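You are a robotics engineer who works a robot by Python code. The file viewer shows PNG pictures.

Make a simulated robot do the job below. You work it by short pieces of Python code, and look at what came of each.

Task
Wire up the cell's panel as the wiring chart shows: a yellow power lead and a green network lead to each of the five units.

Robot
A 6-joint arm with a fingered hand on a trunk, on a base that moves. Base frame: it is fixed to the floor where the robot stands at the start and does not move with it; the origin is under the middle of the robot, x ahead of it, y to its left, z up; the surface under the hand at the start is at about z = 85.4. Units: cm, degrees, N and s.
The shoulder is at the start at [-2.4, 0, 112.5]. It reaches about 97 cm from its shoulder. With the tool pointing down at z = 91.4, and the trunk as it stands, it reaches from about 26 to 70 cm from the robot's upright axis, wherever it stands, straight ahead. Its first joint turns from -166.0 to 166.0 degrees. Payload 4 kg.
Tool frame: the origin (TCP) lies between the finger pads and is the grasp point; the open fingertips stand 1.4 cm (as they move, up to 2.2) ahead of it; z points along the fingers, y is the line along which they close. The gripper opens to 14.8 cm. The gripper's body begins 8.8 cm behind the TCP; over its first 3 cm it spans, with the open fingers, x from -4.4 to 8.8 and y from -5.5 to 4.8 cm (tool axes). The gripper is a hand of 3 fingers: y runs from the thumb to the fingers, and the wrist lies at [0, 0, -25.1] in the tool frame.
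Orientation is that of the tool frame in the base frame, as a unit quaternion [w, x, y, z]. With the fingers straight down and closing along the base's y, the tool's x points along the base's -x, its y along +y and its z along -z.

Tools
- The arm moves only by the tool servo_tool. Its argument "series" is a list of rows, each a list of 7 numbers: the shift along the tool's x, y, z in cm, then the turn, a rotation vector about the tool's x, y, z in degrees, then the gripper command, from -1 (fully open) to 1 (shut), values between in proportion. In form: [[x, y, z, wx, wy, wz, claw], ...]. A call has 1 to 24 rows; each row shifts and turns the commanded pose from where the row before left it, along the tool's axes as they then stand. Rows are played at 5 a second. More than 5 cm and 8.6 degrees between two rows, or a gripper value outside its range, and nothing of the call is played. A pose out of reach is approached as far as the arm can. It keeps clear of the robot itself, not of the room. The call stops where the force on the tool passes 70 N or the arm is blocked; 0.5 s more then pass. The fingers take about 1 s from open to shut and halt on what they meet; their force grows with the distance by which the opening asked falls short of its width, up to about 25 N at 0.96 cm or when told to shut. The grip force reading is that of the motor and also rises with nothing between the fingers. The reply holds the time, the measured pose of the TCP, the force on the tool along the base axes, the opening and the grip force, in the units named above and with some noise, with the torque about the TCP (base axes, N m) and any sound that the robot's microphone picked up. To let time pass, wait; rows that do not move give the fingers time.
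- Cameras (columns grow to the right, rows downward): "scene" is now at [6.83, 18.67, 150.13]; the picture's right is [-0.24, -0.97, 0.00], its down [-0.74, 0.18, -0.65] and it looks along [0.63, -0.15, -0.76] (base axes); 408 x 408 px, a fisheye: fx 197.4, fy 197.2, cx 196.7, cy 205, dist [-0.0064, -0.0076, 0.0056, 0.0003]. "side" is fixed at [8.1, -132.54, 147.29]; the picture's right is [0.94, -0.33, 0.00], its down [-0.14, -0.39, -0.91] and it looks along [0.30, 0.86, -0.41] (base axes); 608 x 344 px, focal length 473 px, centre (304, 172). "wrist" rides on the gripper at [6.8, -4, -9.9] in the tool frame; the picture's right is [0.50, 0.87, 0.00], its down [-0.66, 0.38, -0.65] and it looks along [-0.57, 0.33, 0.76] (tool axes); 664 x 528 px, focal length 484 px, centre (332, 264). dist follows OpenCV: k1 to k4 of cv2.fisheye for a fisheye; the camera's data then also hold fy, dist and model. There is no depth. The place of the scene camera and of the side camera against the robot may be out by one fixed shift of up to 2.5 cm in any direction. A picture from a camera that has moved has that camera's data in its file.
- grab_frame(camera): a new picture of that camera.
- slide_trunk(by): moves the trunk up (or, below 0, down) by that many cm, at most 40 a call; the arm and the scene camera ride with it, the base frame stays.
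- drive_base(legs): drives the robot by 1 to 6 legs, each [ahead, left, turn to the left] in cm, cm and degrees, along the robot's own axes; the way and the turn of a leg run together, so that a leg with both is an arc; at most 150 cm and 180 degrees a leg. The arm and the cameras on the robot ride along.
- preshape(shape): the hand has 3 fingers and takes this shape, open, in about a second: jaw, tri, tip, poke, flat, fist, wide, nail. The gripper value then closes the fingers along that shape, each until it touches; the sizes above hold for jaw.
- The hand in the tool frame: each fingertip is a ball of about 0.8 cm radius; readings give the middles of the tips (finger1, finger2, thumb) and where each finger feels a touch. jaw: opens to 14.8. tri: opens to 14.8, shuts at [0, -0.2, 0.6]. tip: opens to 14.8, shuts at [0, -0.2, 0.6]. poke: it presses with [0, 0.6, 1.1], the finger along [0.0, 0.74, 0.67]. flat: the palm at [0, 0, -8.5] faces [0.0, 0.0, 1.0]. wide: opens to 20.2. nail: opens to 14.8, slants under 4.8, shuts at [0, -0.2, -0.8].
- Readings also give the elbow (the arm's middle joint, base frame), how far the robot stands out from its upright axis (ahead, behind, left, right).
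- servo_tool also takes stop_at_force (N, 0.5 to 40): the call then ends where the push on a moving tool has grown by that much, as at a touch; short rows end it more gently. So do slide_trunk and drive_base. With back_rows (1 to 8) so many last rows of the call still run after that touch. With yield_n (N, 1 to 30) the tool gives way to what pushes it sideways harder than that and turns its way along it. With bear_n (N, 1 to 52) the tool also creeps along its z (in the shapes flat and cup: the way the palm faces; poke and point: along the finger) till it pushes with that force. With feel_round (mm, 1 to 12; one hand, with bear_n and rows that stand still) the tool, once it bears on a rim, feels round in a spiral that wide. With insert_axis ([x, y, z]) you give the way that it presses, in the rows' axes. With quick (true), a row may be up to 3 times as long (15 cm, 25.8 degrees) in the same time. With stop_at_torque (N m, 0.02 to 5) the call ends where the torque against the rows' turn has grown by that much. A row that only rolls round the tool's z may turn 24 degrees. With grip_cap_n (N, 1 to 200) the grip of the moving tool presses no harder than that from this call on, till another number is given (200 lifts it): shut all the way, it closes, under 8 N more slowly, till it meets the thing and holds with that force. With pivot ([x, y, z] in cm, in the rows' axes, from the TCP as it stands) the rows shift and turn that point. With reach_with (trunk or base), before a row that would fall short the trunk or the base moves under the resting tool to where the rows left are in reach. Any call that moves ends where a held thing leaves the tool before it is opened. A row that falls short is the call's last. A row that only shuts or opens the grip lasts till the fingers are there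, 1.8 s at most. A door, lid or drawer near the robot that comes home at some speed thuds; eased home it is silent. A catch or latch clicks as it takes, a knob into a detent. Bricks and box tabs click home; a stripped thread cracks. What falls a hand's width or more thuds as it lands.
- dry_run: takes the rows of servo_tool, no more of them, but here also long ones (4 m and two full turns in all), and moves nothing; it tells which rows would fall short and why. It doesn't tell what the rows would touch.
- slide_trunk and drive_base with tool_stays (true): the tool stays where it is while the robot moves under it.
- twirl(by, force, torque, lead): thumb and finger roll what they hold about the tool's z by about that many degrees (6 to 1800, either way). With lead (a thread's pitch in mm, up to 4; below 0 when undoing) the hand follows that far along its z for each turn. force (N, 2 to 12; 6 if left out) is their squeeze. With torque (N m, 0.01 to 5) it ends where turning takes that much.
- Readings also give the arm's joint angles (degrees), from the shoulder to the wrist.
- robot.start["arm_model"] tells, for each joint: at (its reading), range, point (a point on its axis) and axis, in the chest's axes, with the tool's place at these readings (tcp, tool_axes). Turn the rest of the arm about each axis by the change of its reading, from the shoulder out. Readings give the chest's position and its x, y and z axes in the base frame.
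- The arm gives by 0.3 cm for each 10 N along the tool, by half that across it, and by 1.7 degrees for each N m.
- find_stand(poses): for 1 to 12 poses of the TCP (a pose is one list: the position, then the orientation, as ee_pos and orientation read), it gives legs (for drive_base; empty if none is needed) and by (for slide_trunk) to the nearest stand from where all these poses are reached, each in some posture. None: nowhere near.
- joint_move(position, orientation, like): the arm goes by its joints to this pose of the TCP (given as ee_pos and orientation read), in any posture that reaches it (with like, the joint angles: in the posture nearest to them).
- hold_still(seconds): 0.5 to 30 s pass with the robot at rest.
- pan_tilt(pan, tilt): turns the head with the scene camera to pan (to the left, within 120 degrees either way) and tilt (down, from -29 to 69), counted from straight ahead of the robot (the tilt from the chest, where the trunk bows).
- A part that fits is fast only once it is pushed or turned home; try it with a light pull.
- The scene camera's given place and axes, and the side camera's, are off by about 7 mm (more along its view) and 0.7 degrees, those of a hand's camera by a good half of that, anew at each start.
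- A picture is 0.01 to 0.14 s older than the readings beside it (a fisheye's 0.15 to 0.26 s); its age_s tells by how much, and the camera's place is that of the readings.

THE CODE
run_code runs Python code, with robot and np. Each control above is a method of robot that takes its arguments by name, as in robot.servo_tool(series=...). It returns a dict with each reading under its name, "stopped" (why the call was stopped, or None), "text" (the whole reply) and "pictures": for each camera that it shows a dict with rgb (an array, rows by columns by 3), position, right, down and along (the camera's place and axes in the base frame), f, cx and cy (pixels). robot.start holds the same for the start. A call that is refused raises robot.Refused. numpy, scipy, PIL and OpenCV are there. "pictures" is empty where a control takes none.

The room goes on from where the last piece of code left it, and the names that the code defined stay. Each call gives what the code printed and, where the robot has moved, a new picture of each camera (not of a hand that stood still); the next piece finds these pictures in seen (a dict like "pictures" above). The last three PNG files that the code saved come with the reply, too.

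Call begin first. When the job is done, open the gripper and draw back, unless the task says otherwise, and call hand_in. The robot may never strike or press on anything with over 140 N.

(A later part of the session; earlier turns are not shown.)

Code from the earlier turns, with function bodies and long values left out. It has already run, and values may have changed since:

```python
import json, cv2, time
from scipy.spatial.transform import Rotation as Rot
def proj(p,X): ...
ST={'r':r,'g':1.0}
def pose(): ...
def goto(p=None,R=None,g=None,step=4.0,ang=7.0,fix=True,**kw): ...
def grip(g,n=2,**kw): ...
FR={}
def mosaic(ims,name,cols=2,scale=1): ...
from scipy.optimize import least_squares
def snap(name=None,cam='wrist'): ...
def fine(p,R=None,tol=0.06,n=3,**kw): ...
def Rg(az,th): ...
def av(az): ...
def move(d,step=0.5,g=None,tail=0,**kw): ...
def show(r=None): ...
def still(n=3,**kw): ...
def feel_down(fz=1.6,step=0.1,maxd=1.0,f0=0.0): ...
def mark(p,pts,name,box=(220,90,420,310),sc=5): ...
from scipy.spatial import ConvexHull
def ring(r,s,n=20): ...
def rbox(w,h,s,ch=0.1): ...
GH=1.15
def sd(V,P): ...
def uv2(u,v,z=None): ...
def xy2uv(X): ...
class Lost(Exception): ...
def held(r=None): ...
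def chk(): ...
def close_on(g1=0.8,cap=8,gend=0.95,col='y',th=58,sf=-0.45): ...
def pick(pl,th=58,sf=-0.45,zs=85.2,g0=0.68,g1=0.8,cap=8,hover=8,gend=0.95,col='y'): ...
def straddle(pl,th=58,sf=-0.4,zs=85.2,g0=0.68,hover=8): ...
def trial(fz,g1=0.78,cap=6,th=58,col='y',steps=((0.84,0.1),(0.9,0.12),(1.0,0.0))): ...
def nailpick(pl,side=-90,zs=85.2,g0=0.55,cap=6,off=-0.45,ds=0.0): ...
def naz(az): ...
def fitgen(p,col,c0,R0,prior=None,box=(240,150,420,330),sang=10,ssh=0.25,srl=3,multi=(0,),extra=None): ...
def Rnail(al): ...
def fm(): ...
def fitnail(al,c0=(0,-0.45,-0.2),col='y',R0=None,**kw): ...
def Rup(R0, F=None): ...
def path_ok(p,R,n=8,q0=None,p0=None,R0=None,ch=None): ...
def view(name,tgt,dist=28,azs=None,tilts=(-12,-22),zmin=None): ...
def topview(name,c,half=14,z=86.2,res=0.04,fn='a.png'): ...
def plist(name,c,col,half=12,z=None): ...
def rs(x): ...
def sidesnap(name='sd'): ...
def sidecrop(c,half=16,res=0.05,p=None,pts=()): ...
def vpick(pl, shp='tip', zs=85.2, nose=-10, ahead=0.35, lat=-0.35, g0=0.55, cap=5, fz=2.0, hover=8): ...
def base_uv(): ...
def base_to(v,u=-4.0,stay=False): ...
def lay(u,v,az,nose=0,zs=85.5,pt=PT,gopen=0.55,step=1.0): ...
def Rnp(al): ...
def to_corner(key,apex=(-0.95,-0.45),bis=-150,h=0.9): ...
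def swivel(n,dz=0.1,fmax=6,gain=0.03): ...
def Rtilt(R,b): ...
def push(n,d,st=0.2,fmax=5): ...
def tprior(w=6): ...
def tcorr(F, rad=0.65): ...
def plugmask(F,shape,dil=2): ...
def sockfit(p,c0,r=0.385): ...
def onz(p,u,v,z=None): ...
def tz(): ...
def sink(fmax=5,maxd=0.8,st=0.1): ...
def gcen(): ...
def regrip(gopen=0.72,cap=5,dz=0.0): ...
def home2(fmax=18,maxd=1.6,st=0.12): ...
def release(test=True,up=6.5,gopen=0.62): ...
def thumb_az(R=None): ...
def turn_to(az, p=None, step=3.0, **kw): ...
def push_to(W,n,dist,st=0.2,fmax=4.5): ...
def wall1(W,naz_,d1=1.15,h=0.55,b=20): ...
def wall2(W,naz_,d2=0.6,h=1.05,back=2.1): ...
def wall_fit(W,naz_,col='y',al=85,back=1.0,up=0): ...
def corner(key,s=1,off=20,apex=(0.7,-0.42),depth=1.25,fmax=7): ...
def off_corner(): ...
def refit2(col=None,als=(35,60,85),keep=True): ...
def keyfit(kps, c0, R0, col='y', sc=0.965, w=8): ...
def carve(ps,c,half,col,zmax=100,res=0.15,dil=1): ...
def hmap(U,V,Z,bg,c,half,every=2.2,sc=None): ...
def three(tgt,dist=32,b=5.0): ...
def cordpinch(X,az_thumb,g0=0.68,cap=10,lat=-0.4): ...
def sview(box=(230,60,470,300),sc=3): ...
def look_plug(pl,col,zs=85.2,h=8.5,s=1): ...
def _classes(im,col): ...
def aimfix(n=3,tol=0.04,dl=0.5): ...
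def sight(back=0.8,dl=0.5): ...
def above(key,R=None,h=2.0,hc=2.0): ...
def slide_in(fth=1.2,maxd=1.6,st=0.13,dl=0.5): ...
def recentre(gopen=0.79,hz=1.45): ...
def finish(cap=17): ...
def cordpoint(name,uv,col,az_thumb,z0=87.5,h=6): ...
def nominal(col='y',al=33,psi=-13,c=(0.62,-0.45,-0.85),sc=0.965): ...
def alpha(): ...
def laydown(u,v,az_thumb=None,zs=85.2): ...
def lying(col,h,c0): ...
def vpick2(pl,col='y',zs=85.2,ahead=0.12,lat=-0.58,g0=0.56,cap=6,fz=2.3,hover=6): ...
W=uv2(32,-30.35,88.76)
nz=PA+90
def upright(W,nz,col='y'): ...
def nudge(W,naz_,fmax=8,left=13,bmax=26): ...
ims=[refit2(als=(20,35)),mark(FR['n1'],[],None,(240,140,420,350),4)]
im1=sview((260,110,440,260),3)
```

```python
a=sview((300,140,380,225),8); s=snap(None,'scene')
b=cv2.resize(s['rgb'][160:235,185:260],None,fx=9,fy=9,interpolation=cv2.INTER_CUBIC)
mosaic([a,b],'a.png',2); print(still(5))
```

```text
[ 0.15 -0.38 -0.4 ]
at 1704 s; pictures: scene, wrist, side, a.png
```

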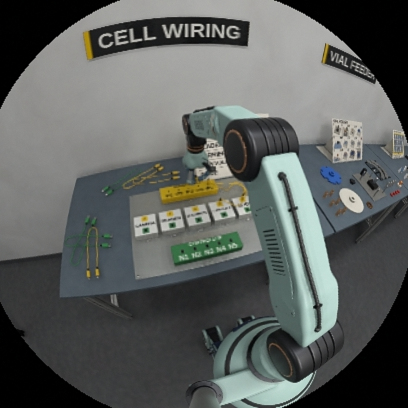

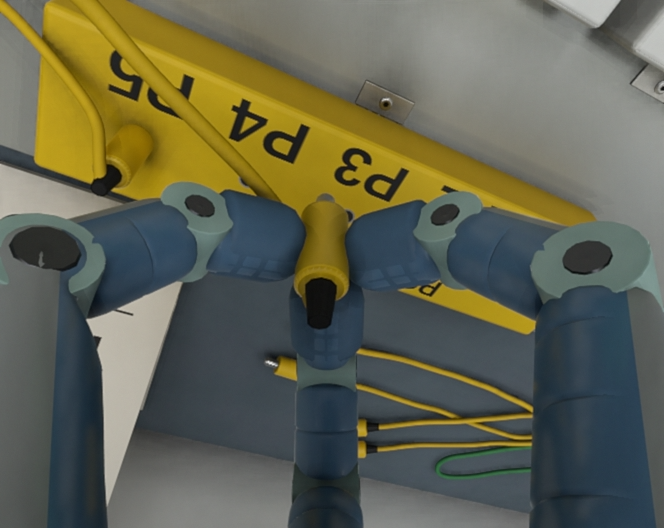

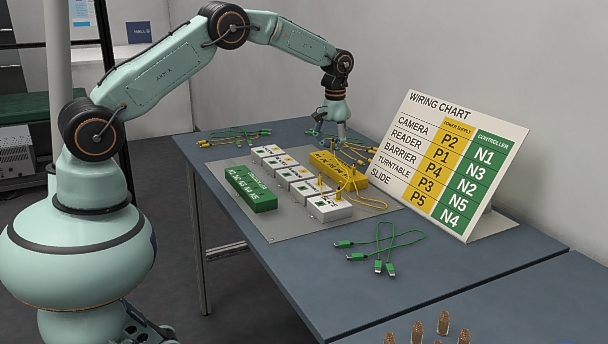

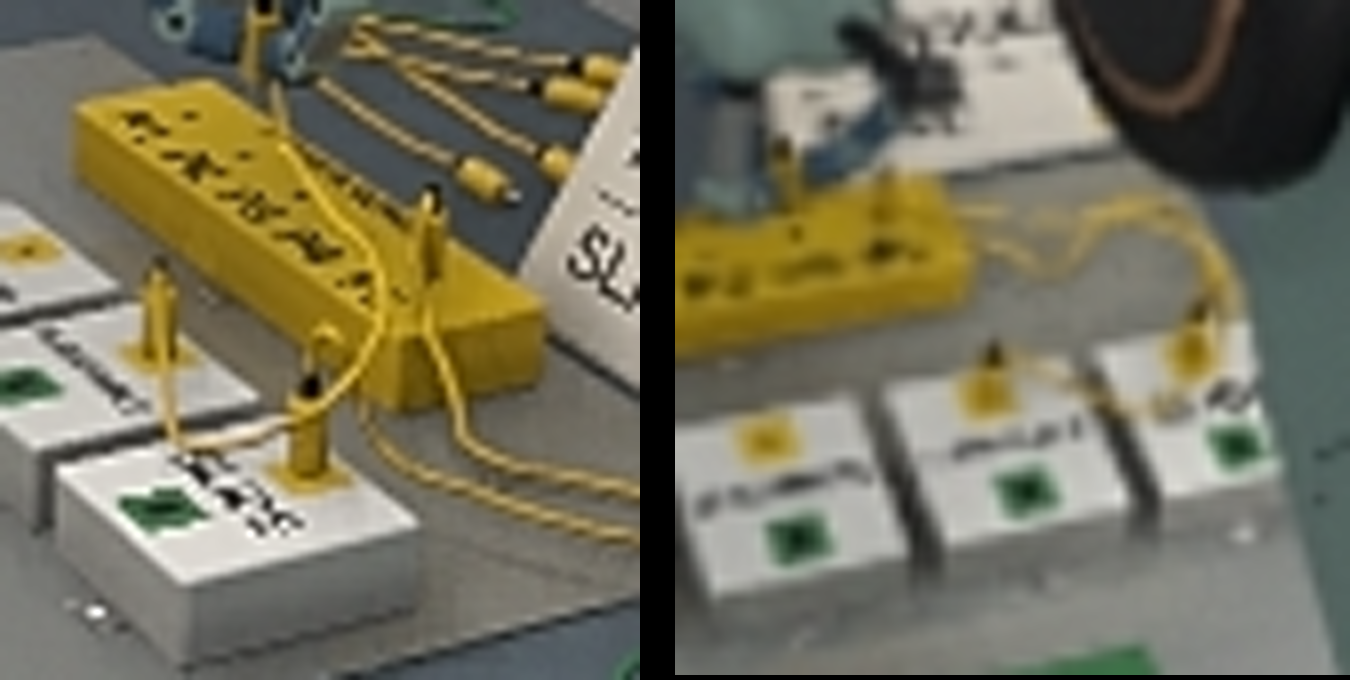

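```python
ims=[above('P3',Rg(273,0),h=2.0)]; show()
sight(); ims.append(aimfix()); show()
mosaic(ims,'a.png',2)
```

```text
socket off [-0.09  0.29 -0.  ]
1708.6 ee [63.47, -9.34, 92.36] F [-0.04, -0.63, -0.37] w 0.84 gf 3.1 tips [[1.01, 0.95, -0.67], [-0.73, 0.5, -0.91], [0.02, -1.46, -0.67]] touch [[0.81, 0.23, -0.11], None, [0.41, -0.98, -0.43]]
aim err [ 0.13 -0.02] fit 0.18
aim err [0.04 0.01] fit 0.20
1712.1 ee [62.77, -9.43, 91.59] F [-0.07, -0.17, -0.44] w 0.84 gf 2.9 tips [[1.01, 0.95, -0.67], [-0.73, 0.5, -0.91], [0.02, -1.46, -0.67]] touch [[0.81, 0.16, -0.1], None, [0.38, -1.0, -0.39]]
at 1712 s; pictures: scene, wrist, side, a.png
```

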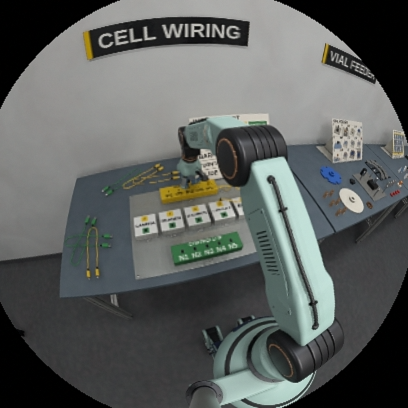

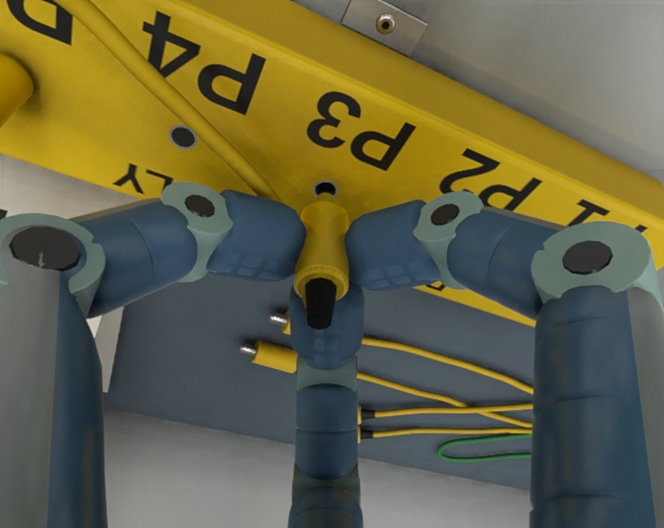

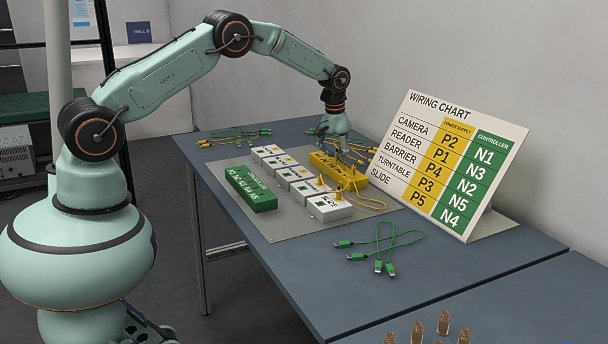

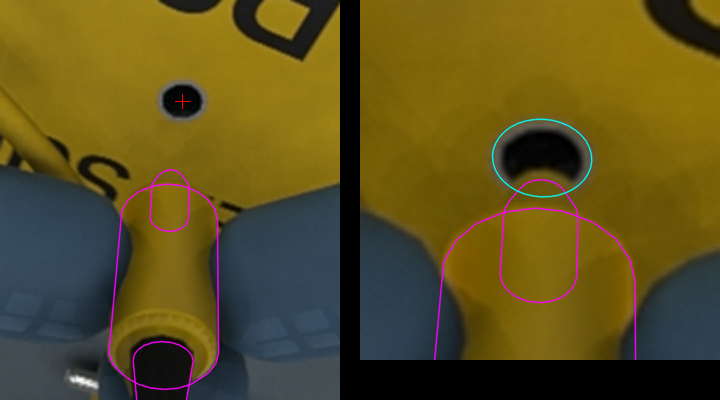

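```python
R0=pose()[1]; d=R0@[-0.07,0.04,0]; move(d,0.2,tail=1); ST['T']=ST['T']+[0.07,-0.04,0]
ims=[slide_in()]; ims.append(sink(3.0)); 
mosaic(ims,'a.png',2)
```

```text
0.22 [-0.2 -0.   0.1]; 0.05 [0.  0.1 0.2]; 0.17 [-0.1  0.2  0.1]; -0.12 [-0.7 -1.3  1.2]
-0.04 [-1.1 -1.   1.7]; -0.14 [-0.6 -0.7  2.6]; -0.19 [-1.5 -0.6  3.2]
1721.2 ee [63.42, -9.22, 90.37] F [-1.6, -0.93, 3.18] w 0.85 gf 6.0 tips [[0.95, 0.92, -0.77], [-0.71, 0.43, -1.0], [-0.02, -1.31, -0.62]] touch [[0.64, 0.33, -0.2], [-0.1, 0.19, -0.99], [0.42, -0.88, -0.3]]
at 1721 s; pictures: scene, wrist, side, a.png
```

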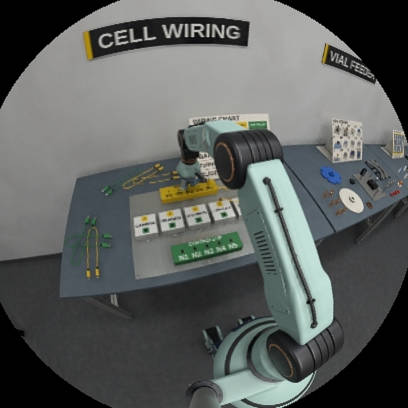

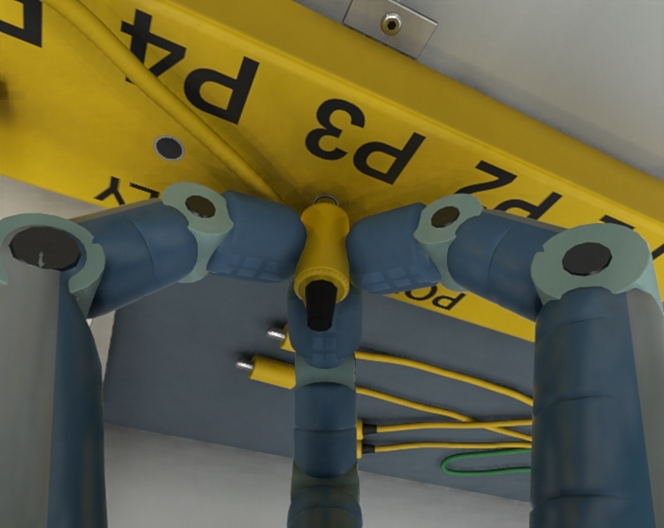

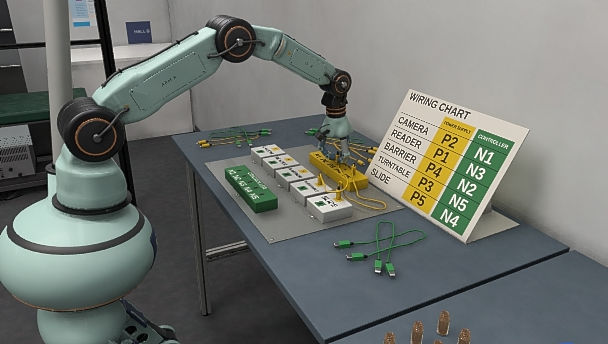

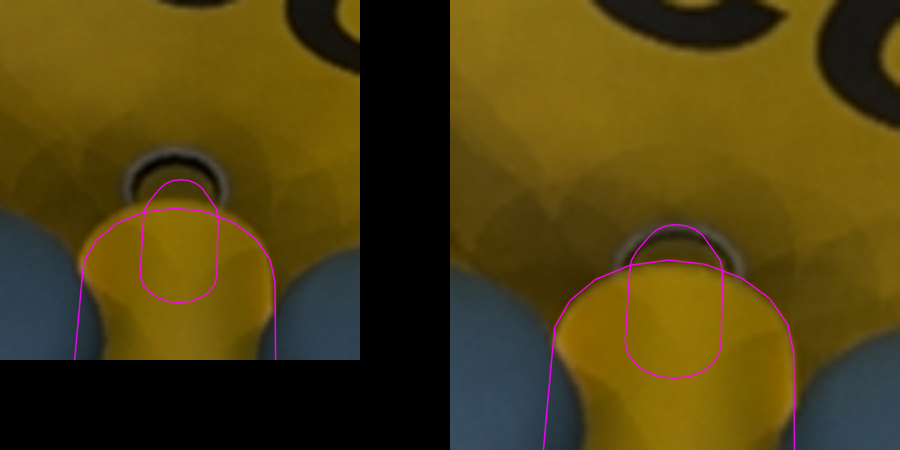

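```python
ims=[sink(4.5,0.3)]
try:
    ims.append(recentre())
    h,im=finish(); ims.append(im)
    if h: print('fast',release())
finally: mosaic(ims,'a.png',3)
```

```text
-0.21 [-1.  -0.8  4.1]; -0.24 [-0.6 -0.2  4. ]; -0.30 [-0.6 -0.7  5.7]
1723.9 ee [63.19, -9.24, 90.26] F [-0.63, -1.0, 5.63] w 0.87 gf 7.1 tips [[0.95, 0.92, -0.77], [-0.71, 0.43, -1.0], [0.05, -1.39, -0.75]] touch [[0.68, 0.37, -0.15], [-0.1, 0.16, -1.01], [0.35, -0.84, -0.35]]
1728.3 ee [62.64, -9.69, 90.2] F [0.75, -1.45, 1.52] w 0.93 gf 5.9 tips [[1.11, 0.61, -0.75], [-1.09, 0.65, -0.75], [-0.06, -1.32, -0.82]] touch [[0.6, 0.38, -0.99], [-0.57, 0.38, -0.46], [-0.02, -0.6, -0.81]]
centre [-0.   -0.04] 1.285841177037764
1.40 [ 1.9 -1.6  4. ] d0.0; 1.29 [ 0.7 -1.2  5.2] d0.1; 1.24 [ 2.5 -0.7  7.2] d0.1; 1.13 [ 0.5 -0.5  8.4] d0.2; 1.09 [ 0.  -1.   9.6] d0.2; 1.17 [ 0.4  0.4 11.8] d0.2; 0.74 [ 0.8 -0.2 10.7] d0.0; 0.72 [ 2.2  0.5 10. ] d0.1['heard: snap']; 0.56 [ 1.1 -0.2  9.8] d0.1; 0.55 [ 0.6  0.6 12.5] d0.1; 0.53 [ 0.6  1.5 14.1] d0.1
1739.9 ee [62.97, -9.64, 89.29] F [0.62, 1.53, 14.09] w 0.95 gf 17.0 tips [[1.04, 0.58, -0.91], [-1.1, 0.7, -0.89], [0.06, -1.23, -0.83]] touch [[0.57, 0.37, -0.54], [-0.49, 0.51, -0.35], [0.04, -0.55, -0.85]]
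pull 1.01 [-0.25 -0.88 -3.32]
1755.8 ee [62.87, -9.71, 96.27] F [0.09, 0.01, 0.29] w 2.8 gf 0.0 tips [[1.87, 1.04, -0.78], [-1.86, 1.04, -0.84], [0.01, -2.19, -0.79]] touch None
fast True
at 1756 s; pictures: scene, wrist, side, a.png
```

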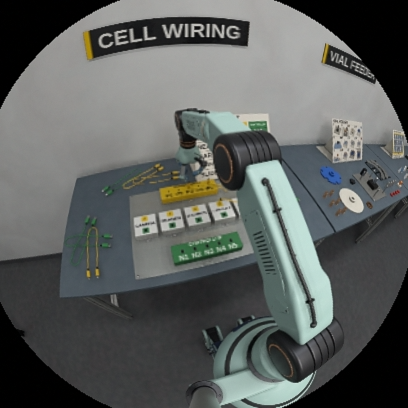

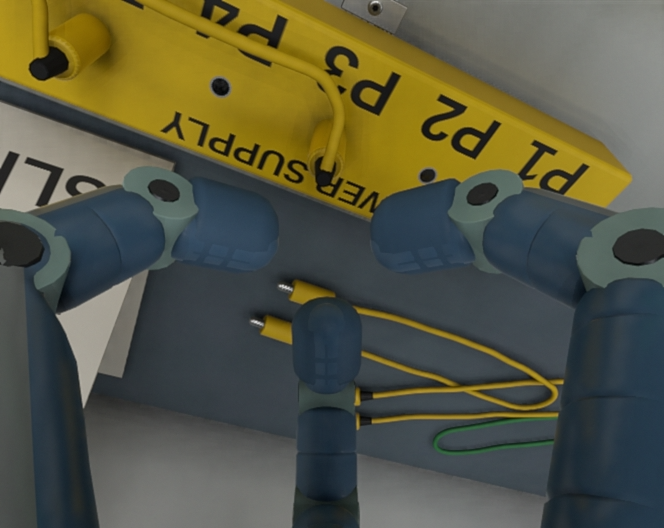

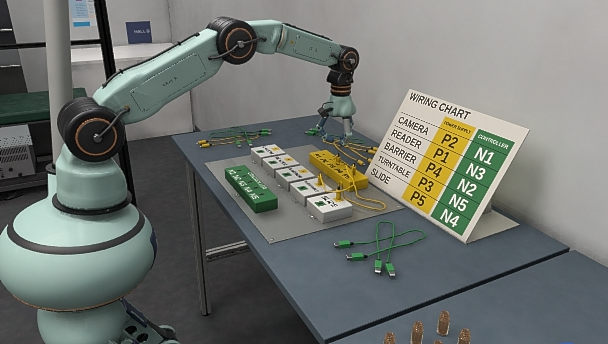

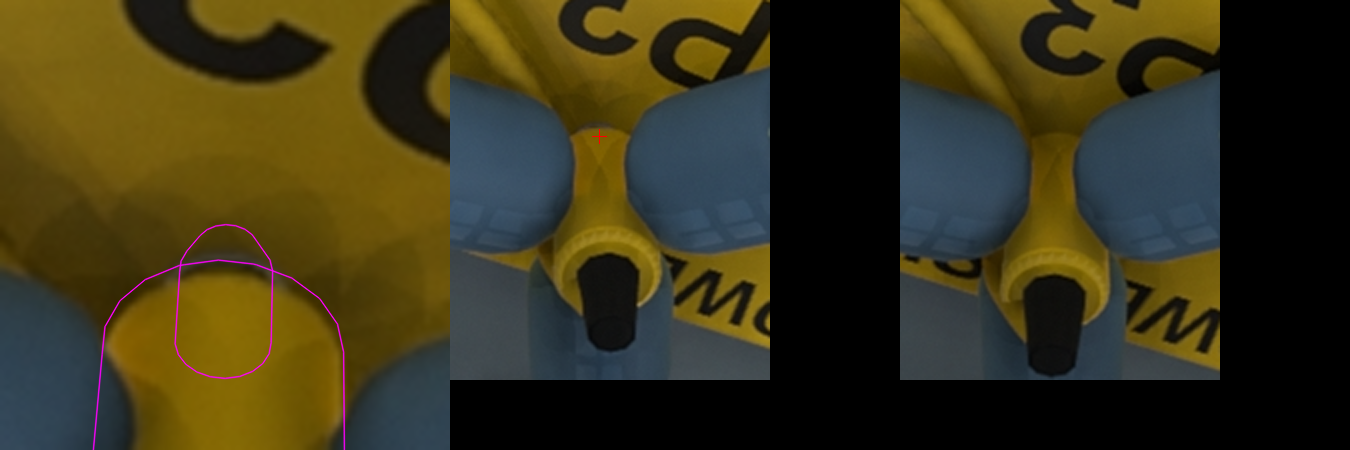

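```python
move([0,0,6],2); turn_to(200,uv2(48,-35,103)); base_to(-41,stay=True); grip(-1,5)
p=view('v1',uv2(46,-48,86),dist=36)
im=topview('v1',uv2(46,-48,86),half=24,res=0.06,fn='b.png')
G=plist('v1',uv2(44,-60,86),'g',half=14); print(GH)
```

```text
base None [ -3.5  -40.14] 7.8 [52.24, -28.08, 102.93]
goto err 0.3820221779414166 0.23369484262182116
  plug [ 41.95 -59.16] az 165.0 2.66 1.96
  plug [ 44.01 -64.1 ] az -117.3 2.71 2.08
  plug [ 45.56 -66.21] az -98.2 2.81 1.99
  plug [ 42.01 -53.48] az 173.0 2.61 1.78
1.15
at 1768 s; pictures: scene, wrist, side, b.png
```

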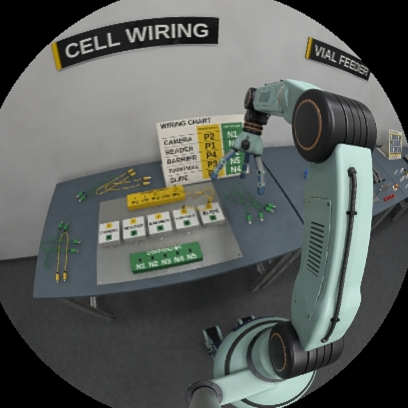

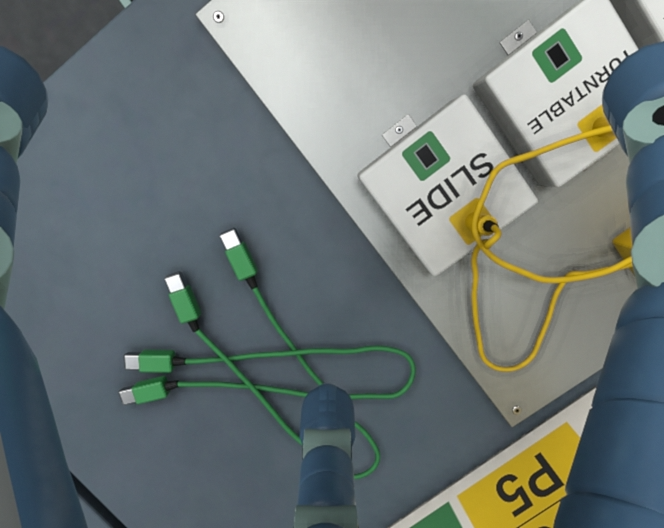

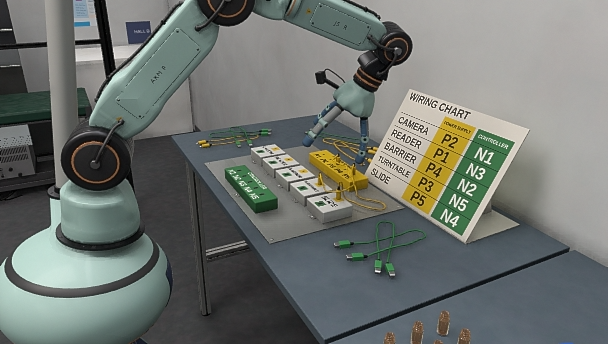

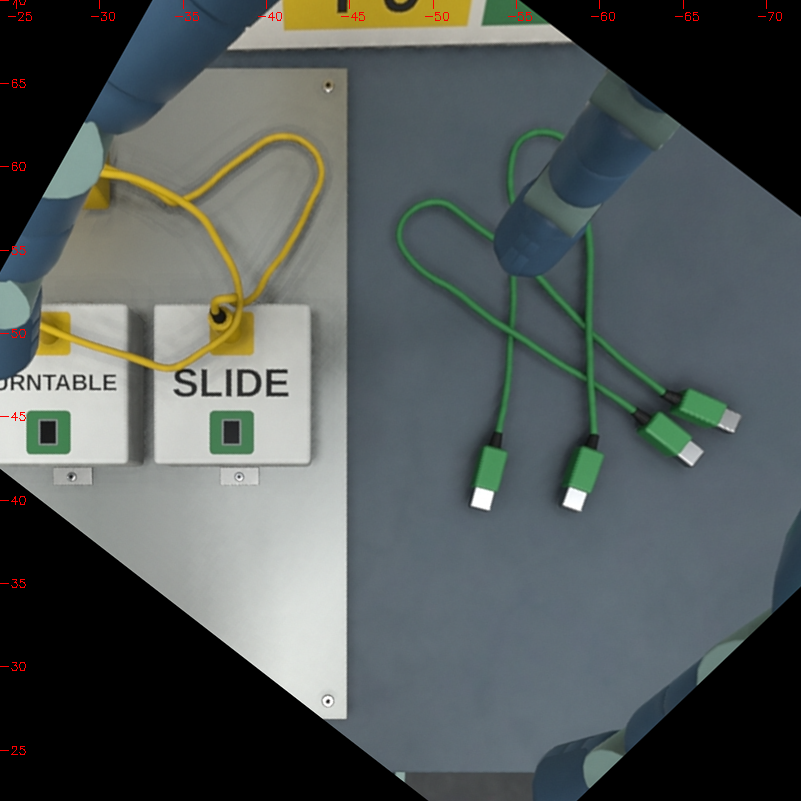

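```python
pl=[g for g in G if abs(xy2uv(g['c'])[1]+53.5)<1][0]
q=look_plug(pl,'g'); ct,psi=vpick2(q,'g',ahead=0.25,lat=-0.72,g0=0.5)
```

```text
plug [ 42.05 -53.37] az 174.6 2.73 1.73 moved [0.03 0.12]
touch at 84.95 [[1.8, 1.19, -0.02], [-2.03, 0.96, -0.12], [-0.08, -2.64, -0.06]]
lying c [ 0.05 -0.66 -0.33] psi 0.9 k 1.022 rms 0.17
lying c [ 0.15 -0.66 -0.33] psi -0.0 k 1.012 rms 0.25
lying c [ 0.25 -0.75 -0.33] psi 0.2 k 1.008 rms 0.25
1793.2 ee [49.47, -46.5, 84.91] F [-0.16, 0.0, 2.48] w 1.77 gf 6.0 tips [[1.47, 0.84, -0.95], [-0.84, 0.49, -0.9], [0.02, -1.99, -0.9]] touch [[1.35, 0.09, -0.86], [-0.63, 0.01, -0.87], [0.03, -1.53, -0.61]]
1795.2 ee [49.38, -46.48, 85.53] F [0.18, -0.21, -0.27] w 1.37 gf 6.9 tips [[1.05, 0.79, -1.02], [-0.61, 0.61, -0.93], [0.0, -1.82, -0.75]] touch [[0.94, 0.16, -0.64], [-0.38, 0.09, -0.87], [0.11, -1.27, -0.62]]
lying c [ 0.58 -0.44 -0.63] psi -12.0 k 1.105 rms 0.36
at 1795 s; pictures: scene, wrist, side, pick.png
```

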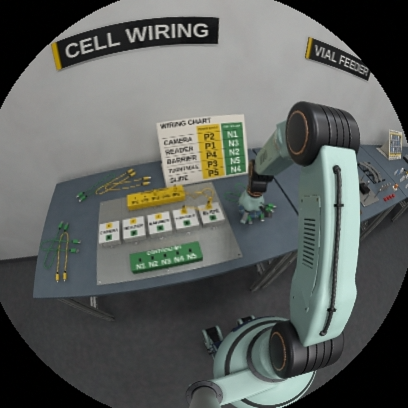

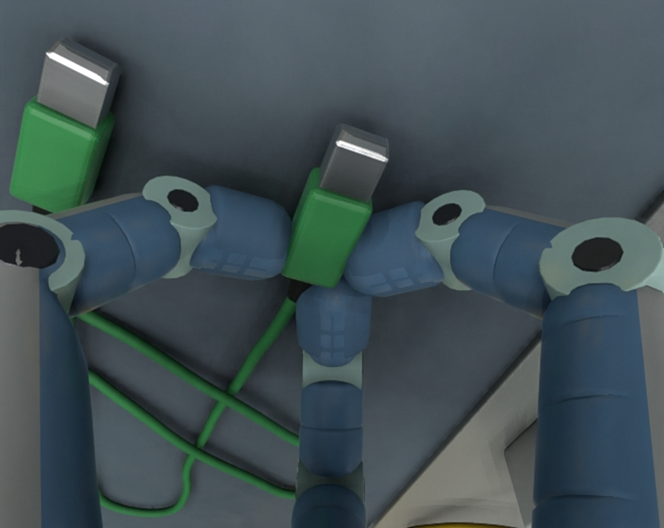

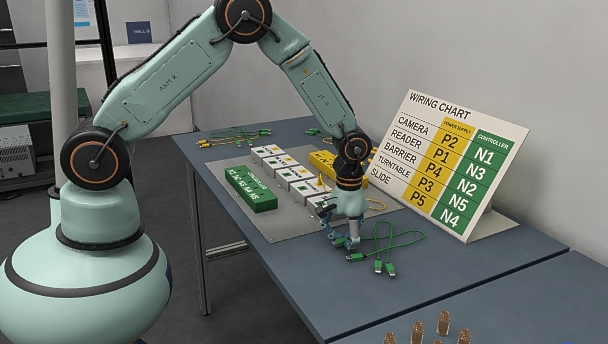

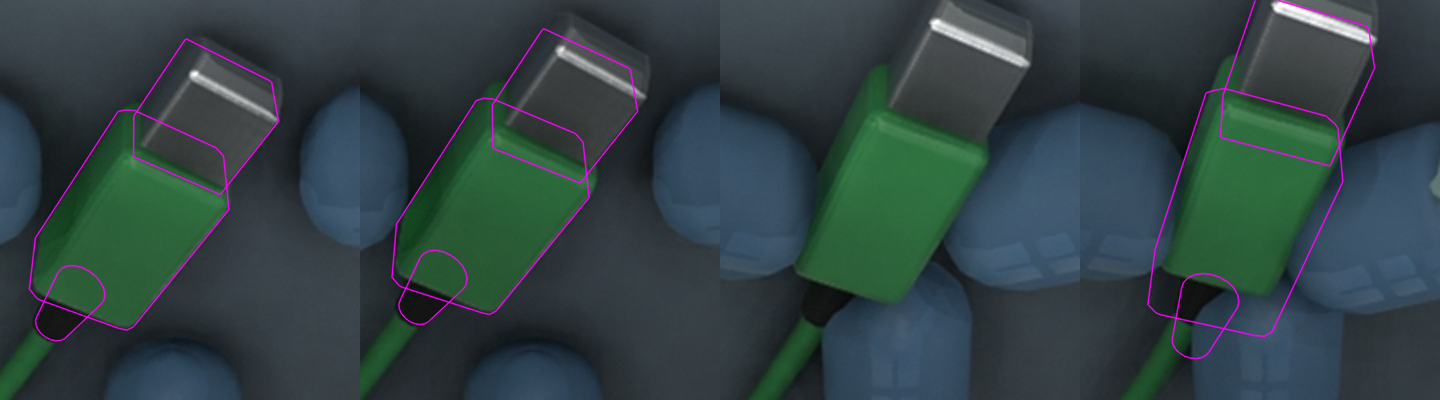

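```python
move([0,0,-0.5],0.25,stop_at_force=2); feel_down(1.0,0.1,0.6); grip(0.72,3); grip(0.3,3)
feel_down(0.8,0.1,0.3); z0=pose()[0][2]; show()
move([0,0,0.3],0.3,tail=3); pA=snap('gA'); p0,R0=pose()
goto(p0+[0,0,3.0]); goto(None,Rg(thumb_az()-100,0)); move([0,0,-1.2],0.4,tail=3); pB=snap('gB')
mosaic([mark(pA,[],None,(250,100,410,340),4),mark(pB,[],None,(220,110,440,350),4)],'a.png',2)
```

```text
1803.4 ee [49.39, -46.64, 85.3] F [-0.77, -0.84, 12.72] w 5.19 gf 0.1 tips [[2.86, 1.71, -0.61], [-2.84, 1.68, -0.6], [-0.04, -3.47, -0.58]] touch [[2.36, 1.72, 0.21], [-2.53, 1.6, 0.2], [-0.06, -3.12, 0.18]]
at 1810 s; pictures: scene, wrist, side, a.png
```

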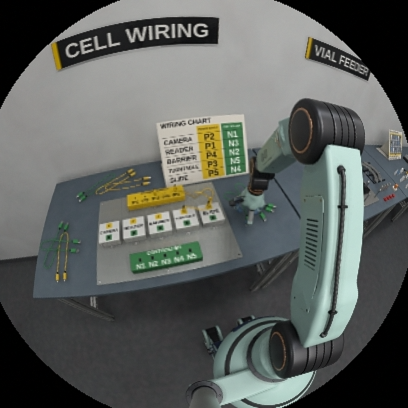

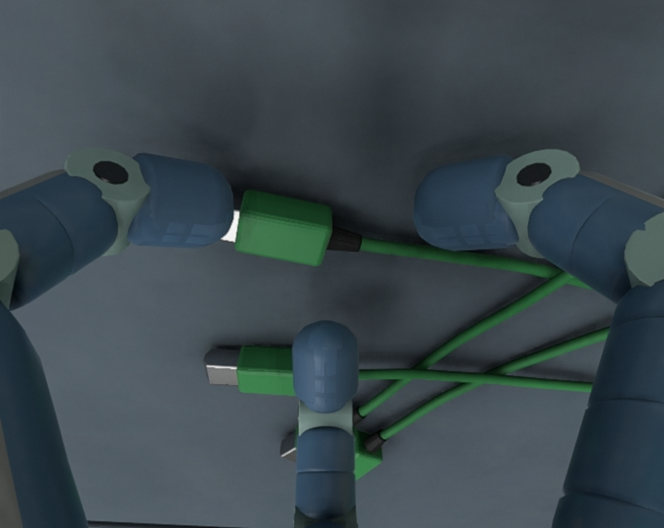

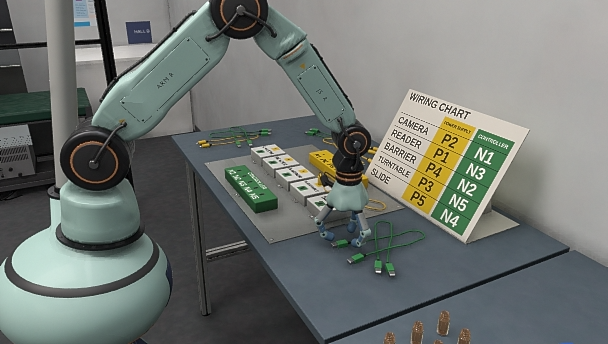

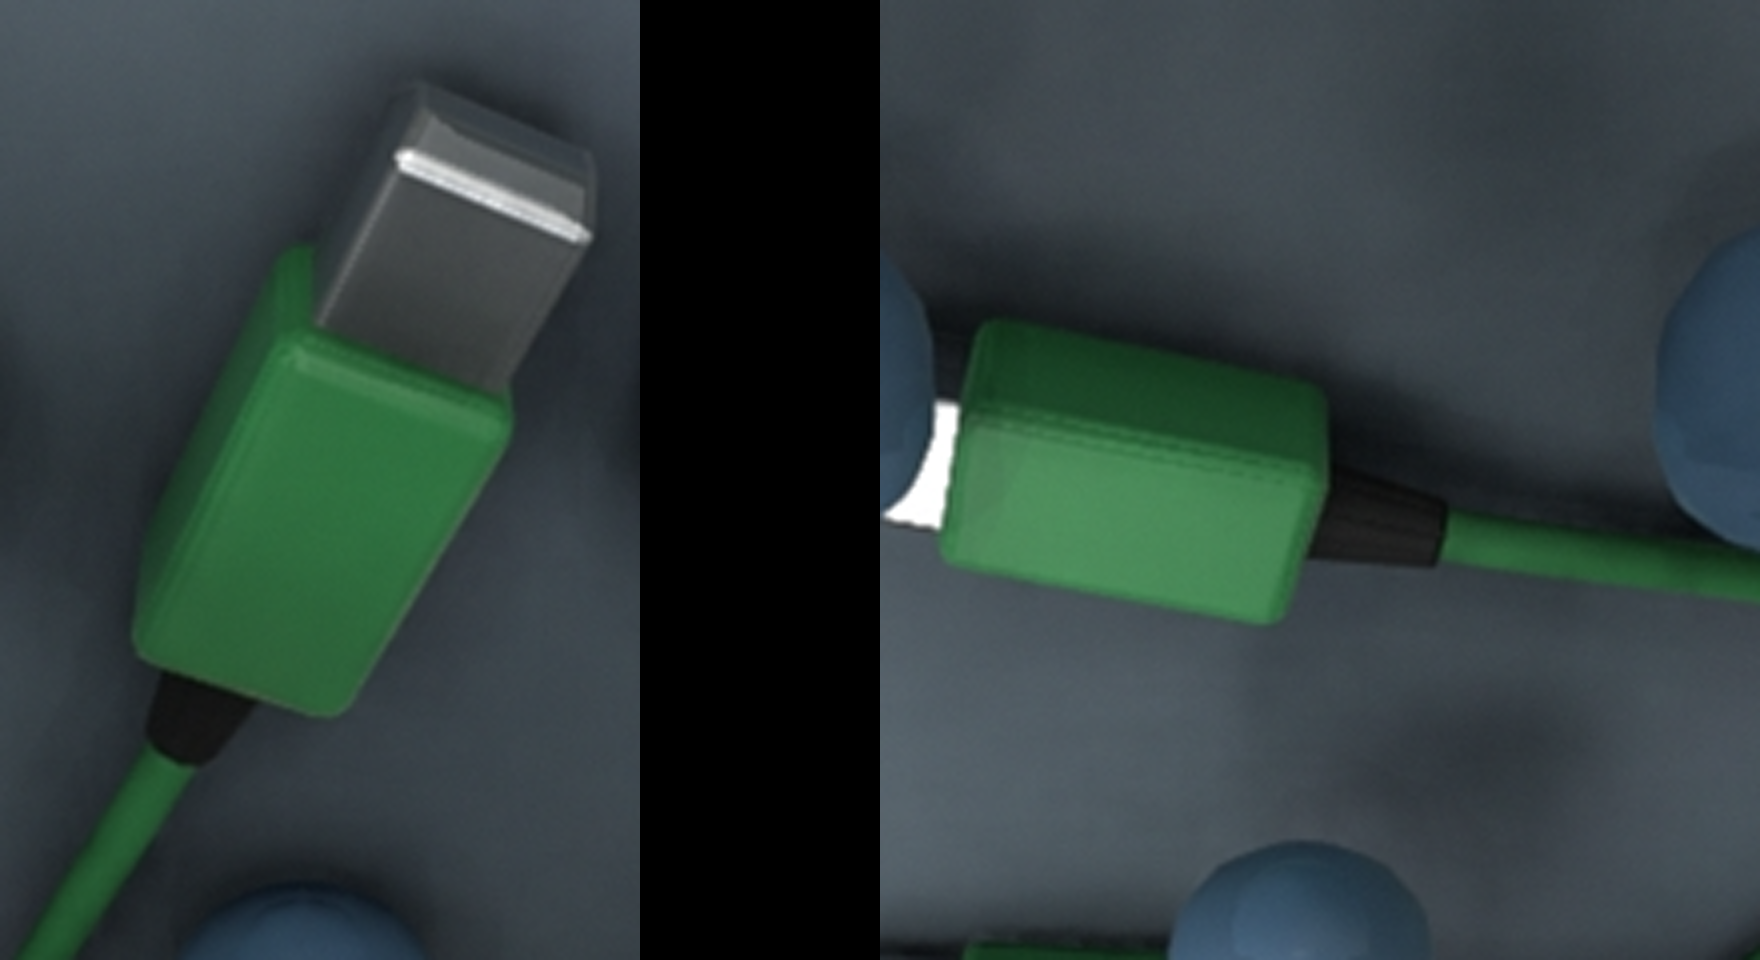

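```python
cvA=lambda x,y:((x+0.5)/4-0.5+250,(y+0.5)/4-0.5+100); cvB=lambda x,y:((x-880+0.5)/4-0.5+220,(y+0.5)/4-0.5+110)
# plug frame: a along nose, s = tool +y side at the pick, t up
def KP(d):
    Lb,Wb,Hb,Lt,Wt,Ht,Ls=d; B=lambda a,s,t:np.array([a*Lb/2,s*Wb/2,t*Hb/2]); Tp=lambda s,t:np.array([Lb/2+Lt,s*Wt/2,t*Ht/2])
    A=[(B(1,-1,1),cvA(287,327)),(B(1,1,1),cvA(520,402)),(B(-1,1,1),cvA(342,724)),(B(-1,-1,1),cvA(128,655)),(B(1,-1,-1),cvA(288,238)),
       (Tp(-1,1),cvA(397,150)),(Tp(1,1),cvA(596,232)),(Tp(-1,-1),cvA(420,78)),(Tp(1,-1),cvA(599,155)),(np.array([-Lb/2-Ls,0,0]),cvA(172,748))]
    Bq=[(B(1,1,1),cvB(962,412)),(B(-1,1,1),cvB(1330,470)),(B(-1,-1,1),cvB(1280,632)),(B(1,-1,1),cvB(935,560)),(B(1,1,-1),cvB(985,312)),(B(-1,1,-1),cvB(1328,387)),(np.array([-Lb/2-Ls,0,0]),cvB(1443,537))]
    return A,Bq
def resd(x):
    d=x[:7]; c=x[7:10]; az=x[10]; off=x[11:14]; ex=av(az); ey=av(az-90); M=np.stack([ex,ey,[0,0,1.]],1); A,Bq=KP(d); r=[]
    for P,uv in A: r+=list(proj(pA,c+M@P)[0]-uv)
    for P,uv in Bq: r+=list(proj(pB,c+off+M@P)[0]-uv)
    zt=pA['ee'][2]-0.2
    return r+list(off/0.12)+[(c[2]-d[2]/2-zt)/0.08]
x0=np.r_[2.5,1.5,1.1,1.2,1.17,0.8,0.9,pA['ee'][0]-0.6,pA['ee'][1]-0.5,85.7,175,0,0,0]
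so=least_squares(resd,x0); print(np.round(so.x,3)); print(np.round(so.fun,1))
print(pA['Ree'].T@(so.x[7:10]-pA['ee']))
```

```text
[  2.55   1.45   1.02   1.17   1.14   0.85   1.09  48.05 -46.98  85.61 180.24   0.28  -0.03  -0.05]
[ 0.5  0.   1.2  4.1 -0.8 -0.4 -0.3 -0.6  1.1 -0.8  2.6 -0.7  1.4 -0.8 -4.2 -0.3 -3.2  0.1  1.4 -0.4 -0.4 -3.  -0.2  1.4  0.1 -1.2 -0.   0.3 -1.   1.3  0.2
  1.   0.8  0.3  2.3 -0.2 -0.4 -0.6]
[ 1.31 -0.52 -0.26]
at 1810 s; pictures: none, as the robot has not moved
```

```python
def rbx(w,h,l,r):
    D=np.array([[np.cos(a)*np.cos(b),np.sin(a)*np.cos(b),np.sin(b)] for a in np.radians([0,30,60,90]) for b in np.radians([0,30,60])]+[[0,0,1.]])
    return np.vstack([(np.array([w/2-r,h/2-r,l/2-r])+r*D)*[a,b,c] for a in(-1,1) for b in(-1,1) for c in(-1,1)])
def gmask(p,box):
    im=p['rgb'][box[1]:box[3],box[0]:box[2]]; c,blk,fing=_classes(im,'g'); c=np.clip((c-0.25)/0.6,0,1)
    ys,xs=np.mgrid[box[1]:box[3],box[0]:box[2]]; return np.stack([xs.ravel(),ys.ravel()],1).astype(float),c.ravel(),fing.ravel()
DA=gmask(pA,(260,130,400,300)); DB=gmask(pB,(225,170,350,285))
def body_px(p,x,off):
    Lb,Wb,Hb,rr=x[:4]; M=np.stack([av(x[7]-90),[0,0,1.],av(x[7])],1); return proj(p,rbx(Wb,Hb,Lb,rr)@M.T+x[4:7]+off)
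x=np.r_[2.55,1.5,1.1,0.15,so.x[7:10],so.x[10],0,0,0]
for band in(6,4,3):
    sel=[(np.abs(sd(body_px(p,x,o),D[0]))<band)&~D[2] for p,D,o in((pA,DA,0),(pB,DB,x[8:11]))]
    def rs(x):
        r=[1/(1+np.exp(np.clip(sd(body_px(p,x,o),D[0][s])/0.6,-30,30)))-D[1][s] for p,D,o,s in((pA,DA,0,sel[0]),(pB,DB,x[8:11],sel[1]))]
        return np.r_[r[0],r[1],x[8:11]/0.12,(x[6]-x[2]/2-(pA['ee'][2]-0.2))/0.03]
    s2=least_squares(rs,x,x_scale=[.1,.1,.1,.05,.1,.1,.1,2,.1,.1,.1],max_nfev=30); x=s2.x
print(np.round(x,3),np.sqrt(np.mean(s2.fun**2)))
M=np.stack([av(x[7]-90),[0,0,1.],av(x[7])],1)
def rt(d):
    Lt,Wt,Ht,Ls=d; r=[]
    for (s_,t_),uv in zip([(-1,1),(1,1),(-1,-1),(1,-1)],[cvA(397,150),cvA(596,232),cvA(420,78),cvA(599,155)]):
        r+=list(proj(pA,x[4:7]+M@[s_*Wt/2,t_*Ht/2,x[0]/2+Lt])[0]-uv)
    r+=list(proj(pA,x[4:7]+M@[0,0,-x[0]/2-Ls])[0]-cvA(172,748))+list(proj(pB,x[4:7]+x[8:11]+M@[0,0,-x[0]/2-Ls])[0]-cvB(1443,537))
    return r
s3=least_squares(rt,[1.2,1.17,0.8,0.9]); print(s3.x,np.round(s3.fun,1))
ims=[]
for p,o,box in((pA,0,(250,100,410,340)),(pB,x[8:11],(220,110,440,350))):
    im=mark(p,[],None,box,3); V=body_px(p,x,o); V=V[ConvexHull(V).vertices]
    cv2.polylines(im,[np.round(((V-box[:2]+0.5)*3-0.5)*8).astype(np.int32)],True,(255,0,255),1,cv2.LINE_AA,3); ims.append(im)
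mosaic(ims,'a.png',2)
```

```text
[  2.44   1.62   0.97   0.18  48.31 -46.97  85.59 180.76  -0.01   0.56   0.76] 0.26929815722522915
[1.48 1.14 0.85 0.94] [ 1.9 -0.7  0.9 -1.3 -4.8 -0.4 -3.7 -0.4  2.   0.6  0.4 -0.6]
at 1810 s; pictures: a.png
```

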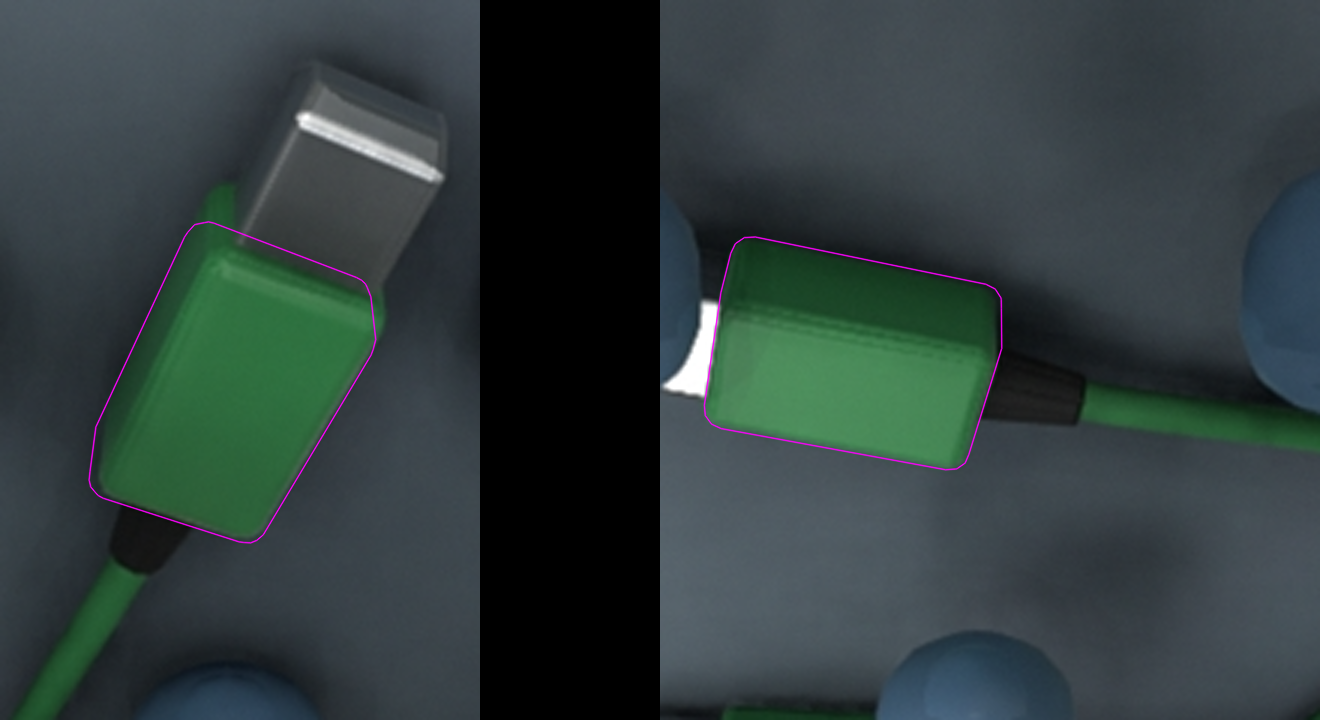

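```python
def gparts(d):
    Lb,Wb,Hb,rr,Lt,Wt,Ht,Ls=d
    return dict(body=rbx(Wb,Hb,Lb,rr),tip=np.vstack([rbox(Wt,Ht,Lb/2,0.03),rbox(Wt,Ht,Lb/2+Lt,0.03)]),rel=np.vstack([ring(0.385,-Lb/2),ring(0.25,-Lb/2-Ls)]),L=Lb/2+Lt,Lb=Lb)
def gpred(cam,campos,M,c,R,Q,soft):
    o={k:1/(1+np.exp(np.clip(sd(proj(cam,M[k]@R.T+c),Q)/soft,-30,30))) for k in('body','tip','rel')}
    t=(campos-c)@R[:,2]; pr=o['body']
    if t>M['Lb']/2: pr=pr*(1-o['tip'])
    if t<-M['Lb']/2: pr=pr*(1-o['rel'])
    return pr
x=np.r_[2.55,1.45,1.05,0.13,so.x[7:10],so.x[10],so.x[11:14],1.2,1.14,0.85,1.0]
def unpack(x): return gparts(np.r_[x[:4],x[11:15]]),np.stack([av(x[7]-90),[0,0,1.],av(x[7])],1)
for band in(6,4,3):
    M,R=unpack(x); sel=[]
    for p,D,o in((pA,DA,0),(pB,DB,x[8:11])):
        db=sd(proj(p,M['body']@R.T+x[4:7]+o),D[0]); dt=sd(proj(p,M['tip']@R.T+x[4:7]+o),D[0])
        sel.append(((np.abs(db)<band)|((np.abs(dt)<band)&(db<0)))&~D[2])
    def rs(x):
        M,R=unpack(x); r=[gpred(p,p['position'],M,x[4:7]+o,R,D[0][s],0.6)-D[1][s] for p,D,o,s in((pA,DA,0,sel[0]),(pB,DB,x[8:11],sel[1]))]
        k=[]
        for (s_,t_),uv in zip([(-1,1),(1,1),(-1,-1),(1,-1)],[cvA(397,150),cvA(596,232),cvA(420,78),cvA(599,155)]):
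            k+=list(proj(pA,x[4:7]+R@[s_*x[12]/2,t_*x[13]/2,M['L']])[0]-uv)
        k+=list(proj(pA,x[4:7]+R@[0,0,-x[0]/2-x[14]])[0]-cvA(172,748))+list(proj(pB,x[4:7]+x[8:11]+R@[0,0,-x[0]/2-x[14]])[0]-cvB(1443,537))
        return np.r_[r[0],r[1],np.array(k)*1.0,x[8:11]/0.05,(x[6]-x[2]/2-(pA['ee'][2]-0.2))/0.03]
    s2=least_squares(rs,x,x_scale=[.1,.1,.1,.05,.1,.1,.1,2,.1,.1,.1,.1,.1,.1,.1],max_nfev=30); x=s2.x
print(np.round(x,3),np.sqrt(np.mean(s2.fun**2)),np.round(s2.fun[-16:],1))
M,R=unpack(x); ims=[]
for p,o,box in((pA,0,(250,100,410,340)),(pB,x[8:11],(220,110,440,350))):
    im=mark(p,[],None,box,3)
    for k in('body','tip','rel'):
        V=proj(p,M[k]@R.T+x[4:7]+o); V=V[ConvexHull(V).vertices]
        cv2.polylines(im,[np.round(((V-box[:2]+0.5)*3-0.5)*8).astype(np.int32)],True,(255,0,255),1,cv2.LINE_AA,3)
    ims.append(im)
mosaic(ims,'a.png',2)
```

```text
[  2.59   1.5    1.31   0.19  48.01 -47.02  85.69 180.     0.33   0.13  -0.01   1.14   1.13   0.77   1.03] 0.22626072733260985 [ 2.3 -1.7  1.2 -1.4 -4.4  0.2 -3.1  1.   0.7 -1.   1.  -0.   6.7  2.6 -0.1 -3.9]
at 1810 s; pictures: a.png
```

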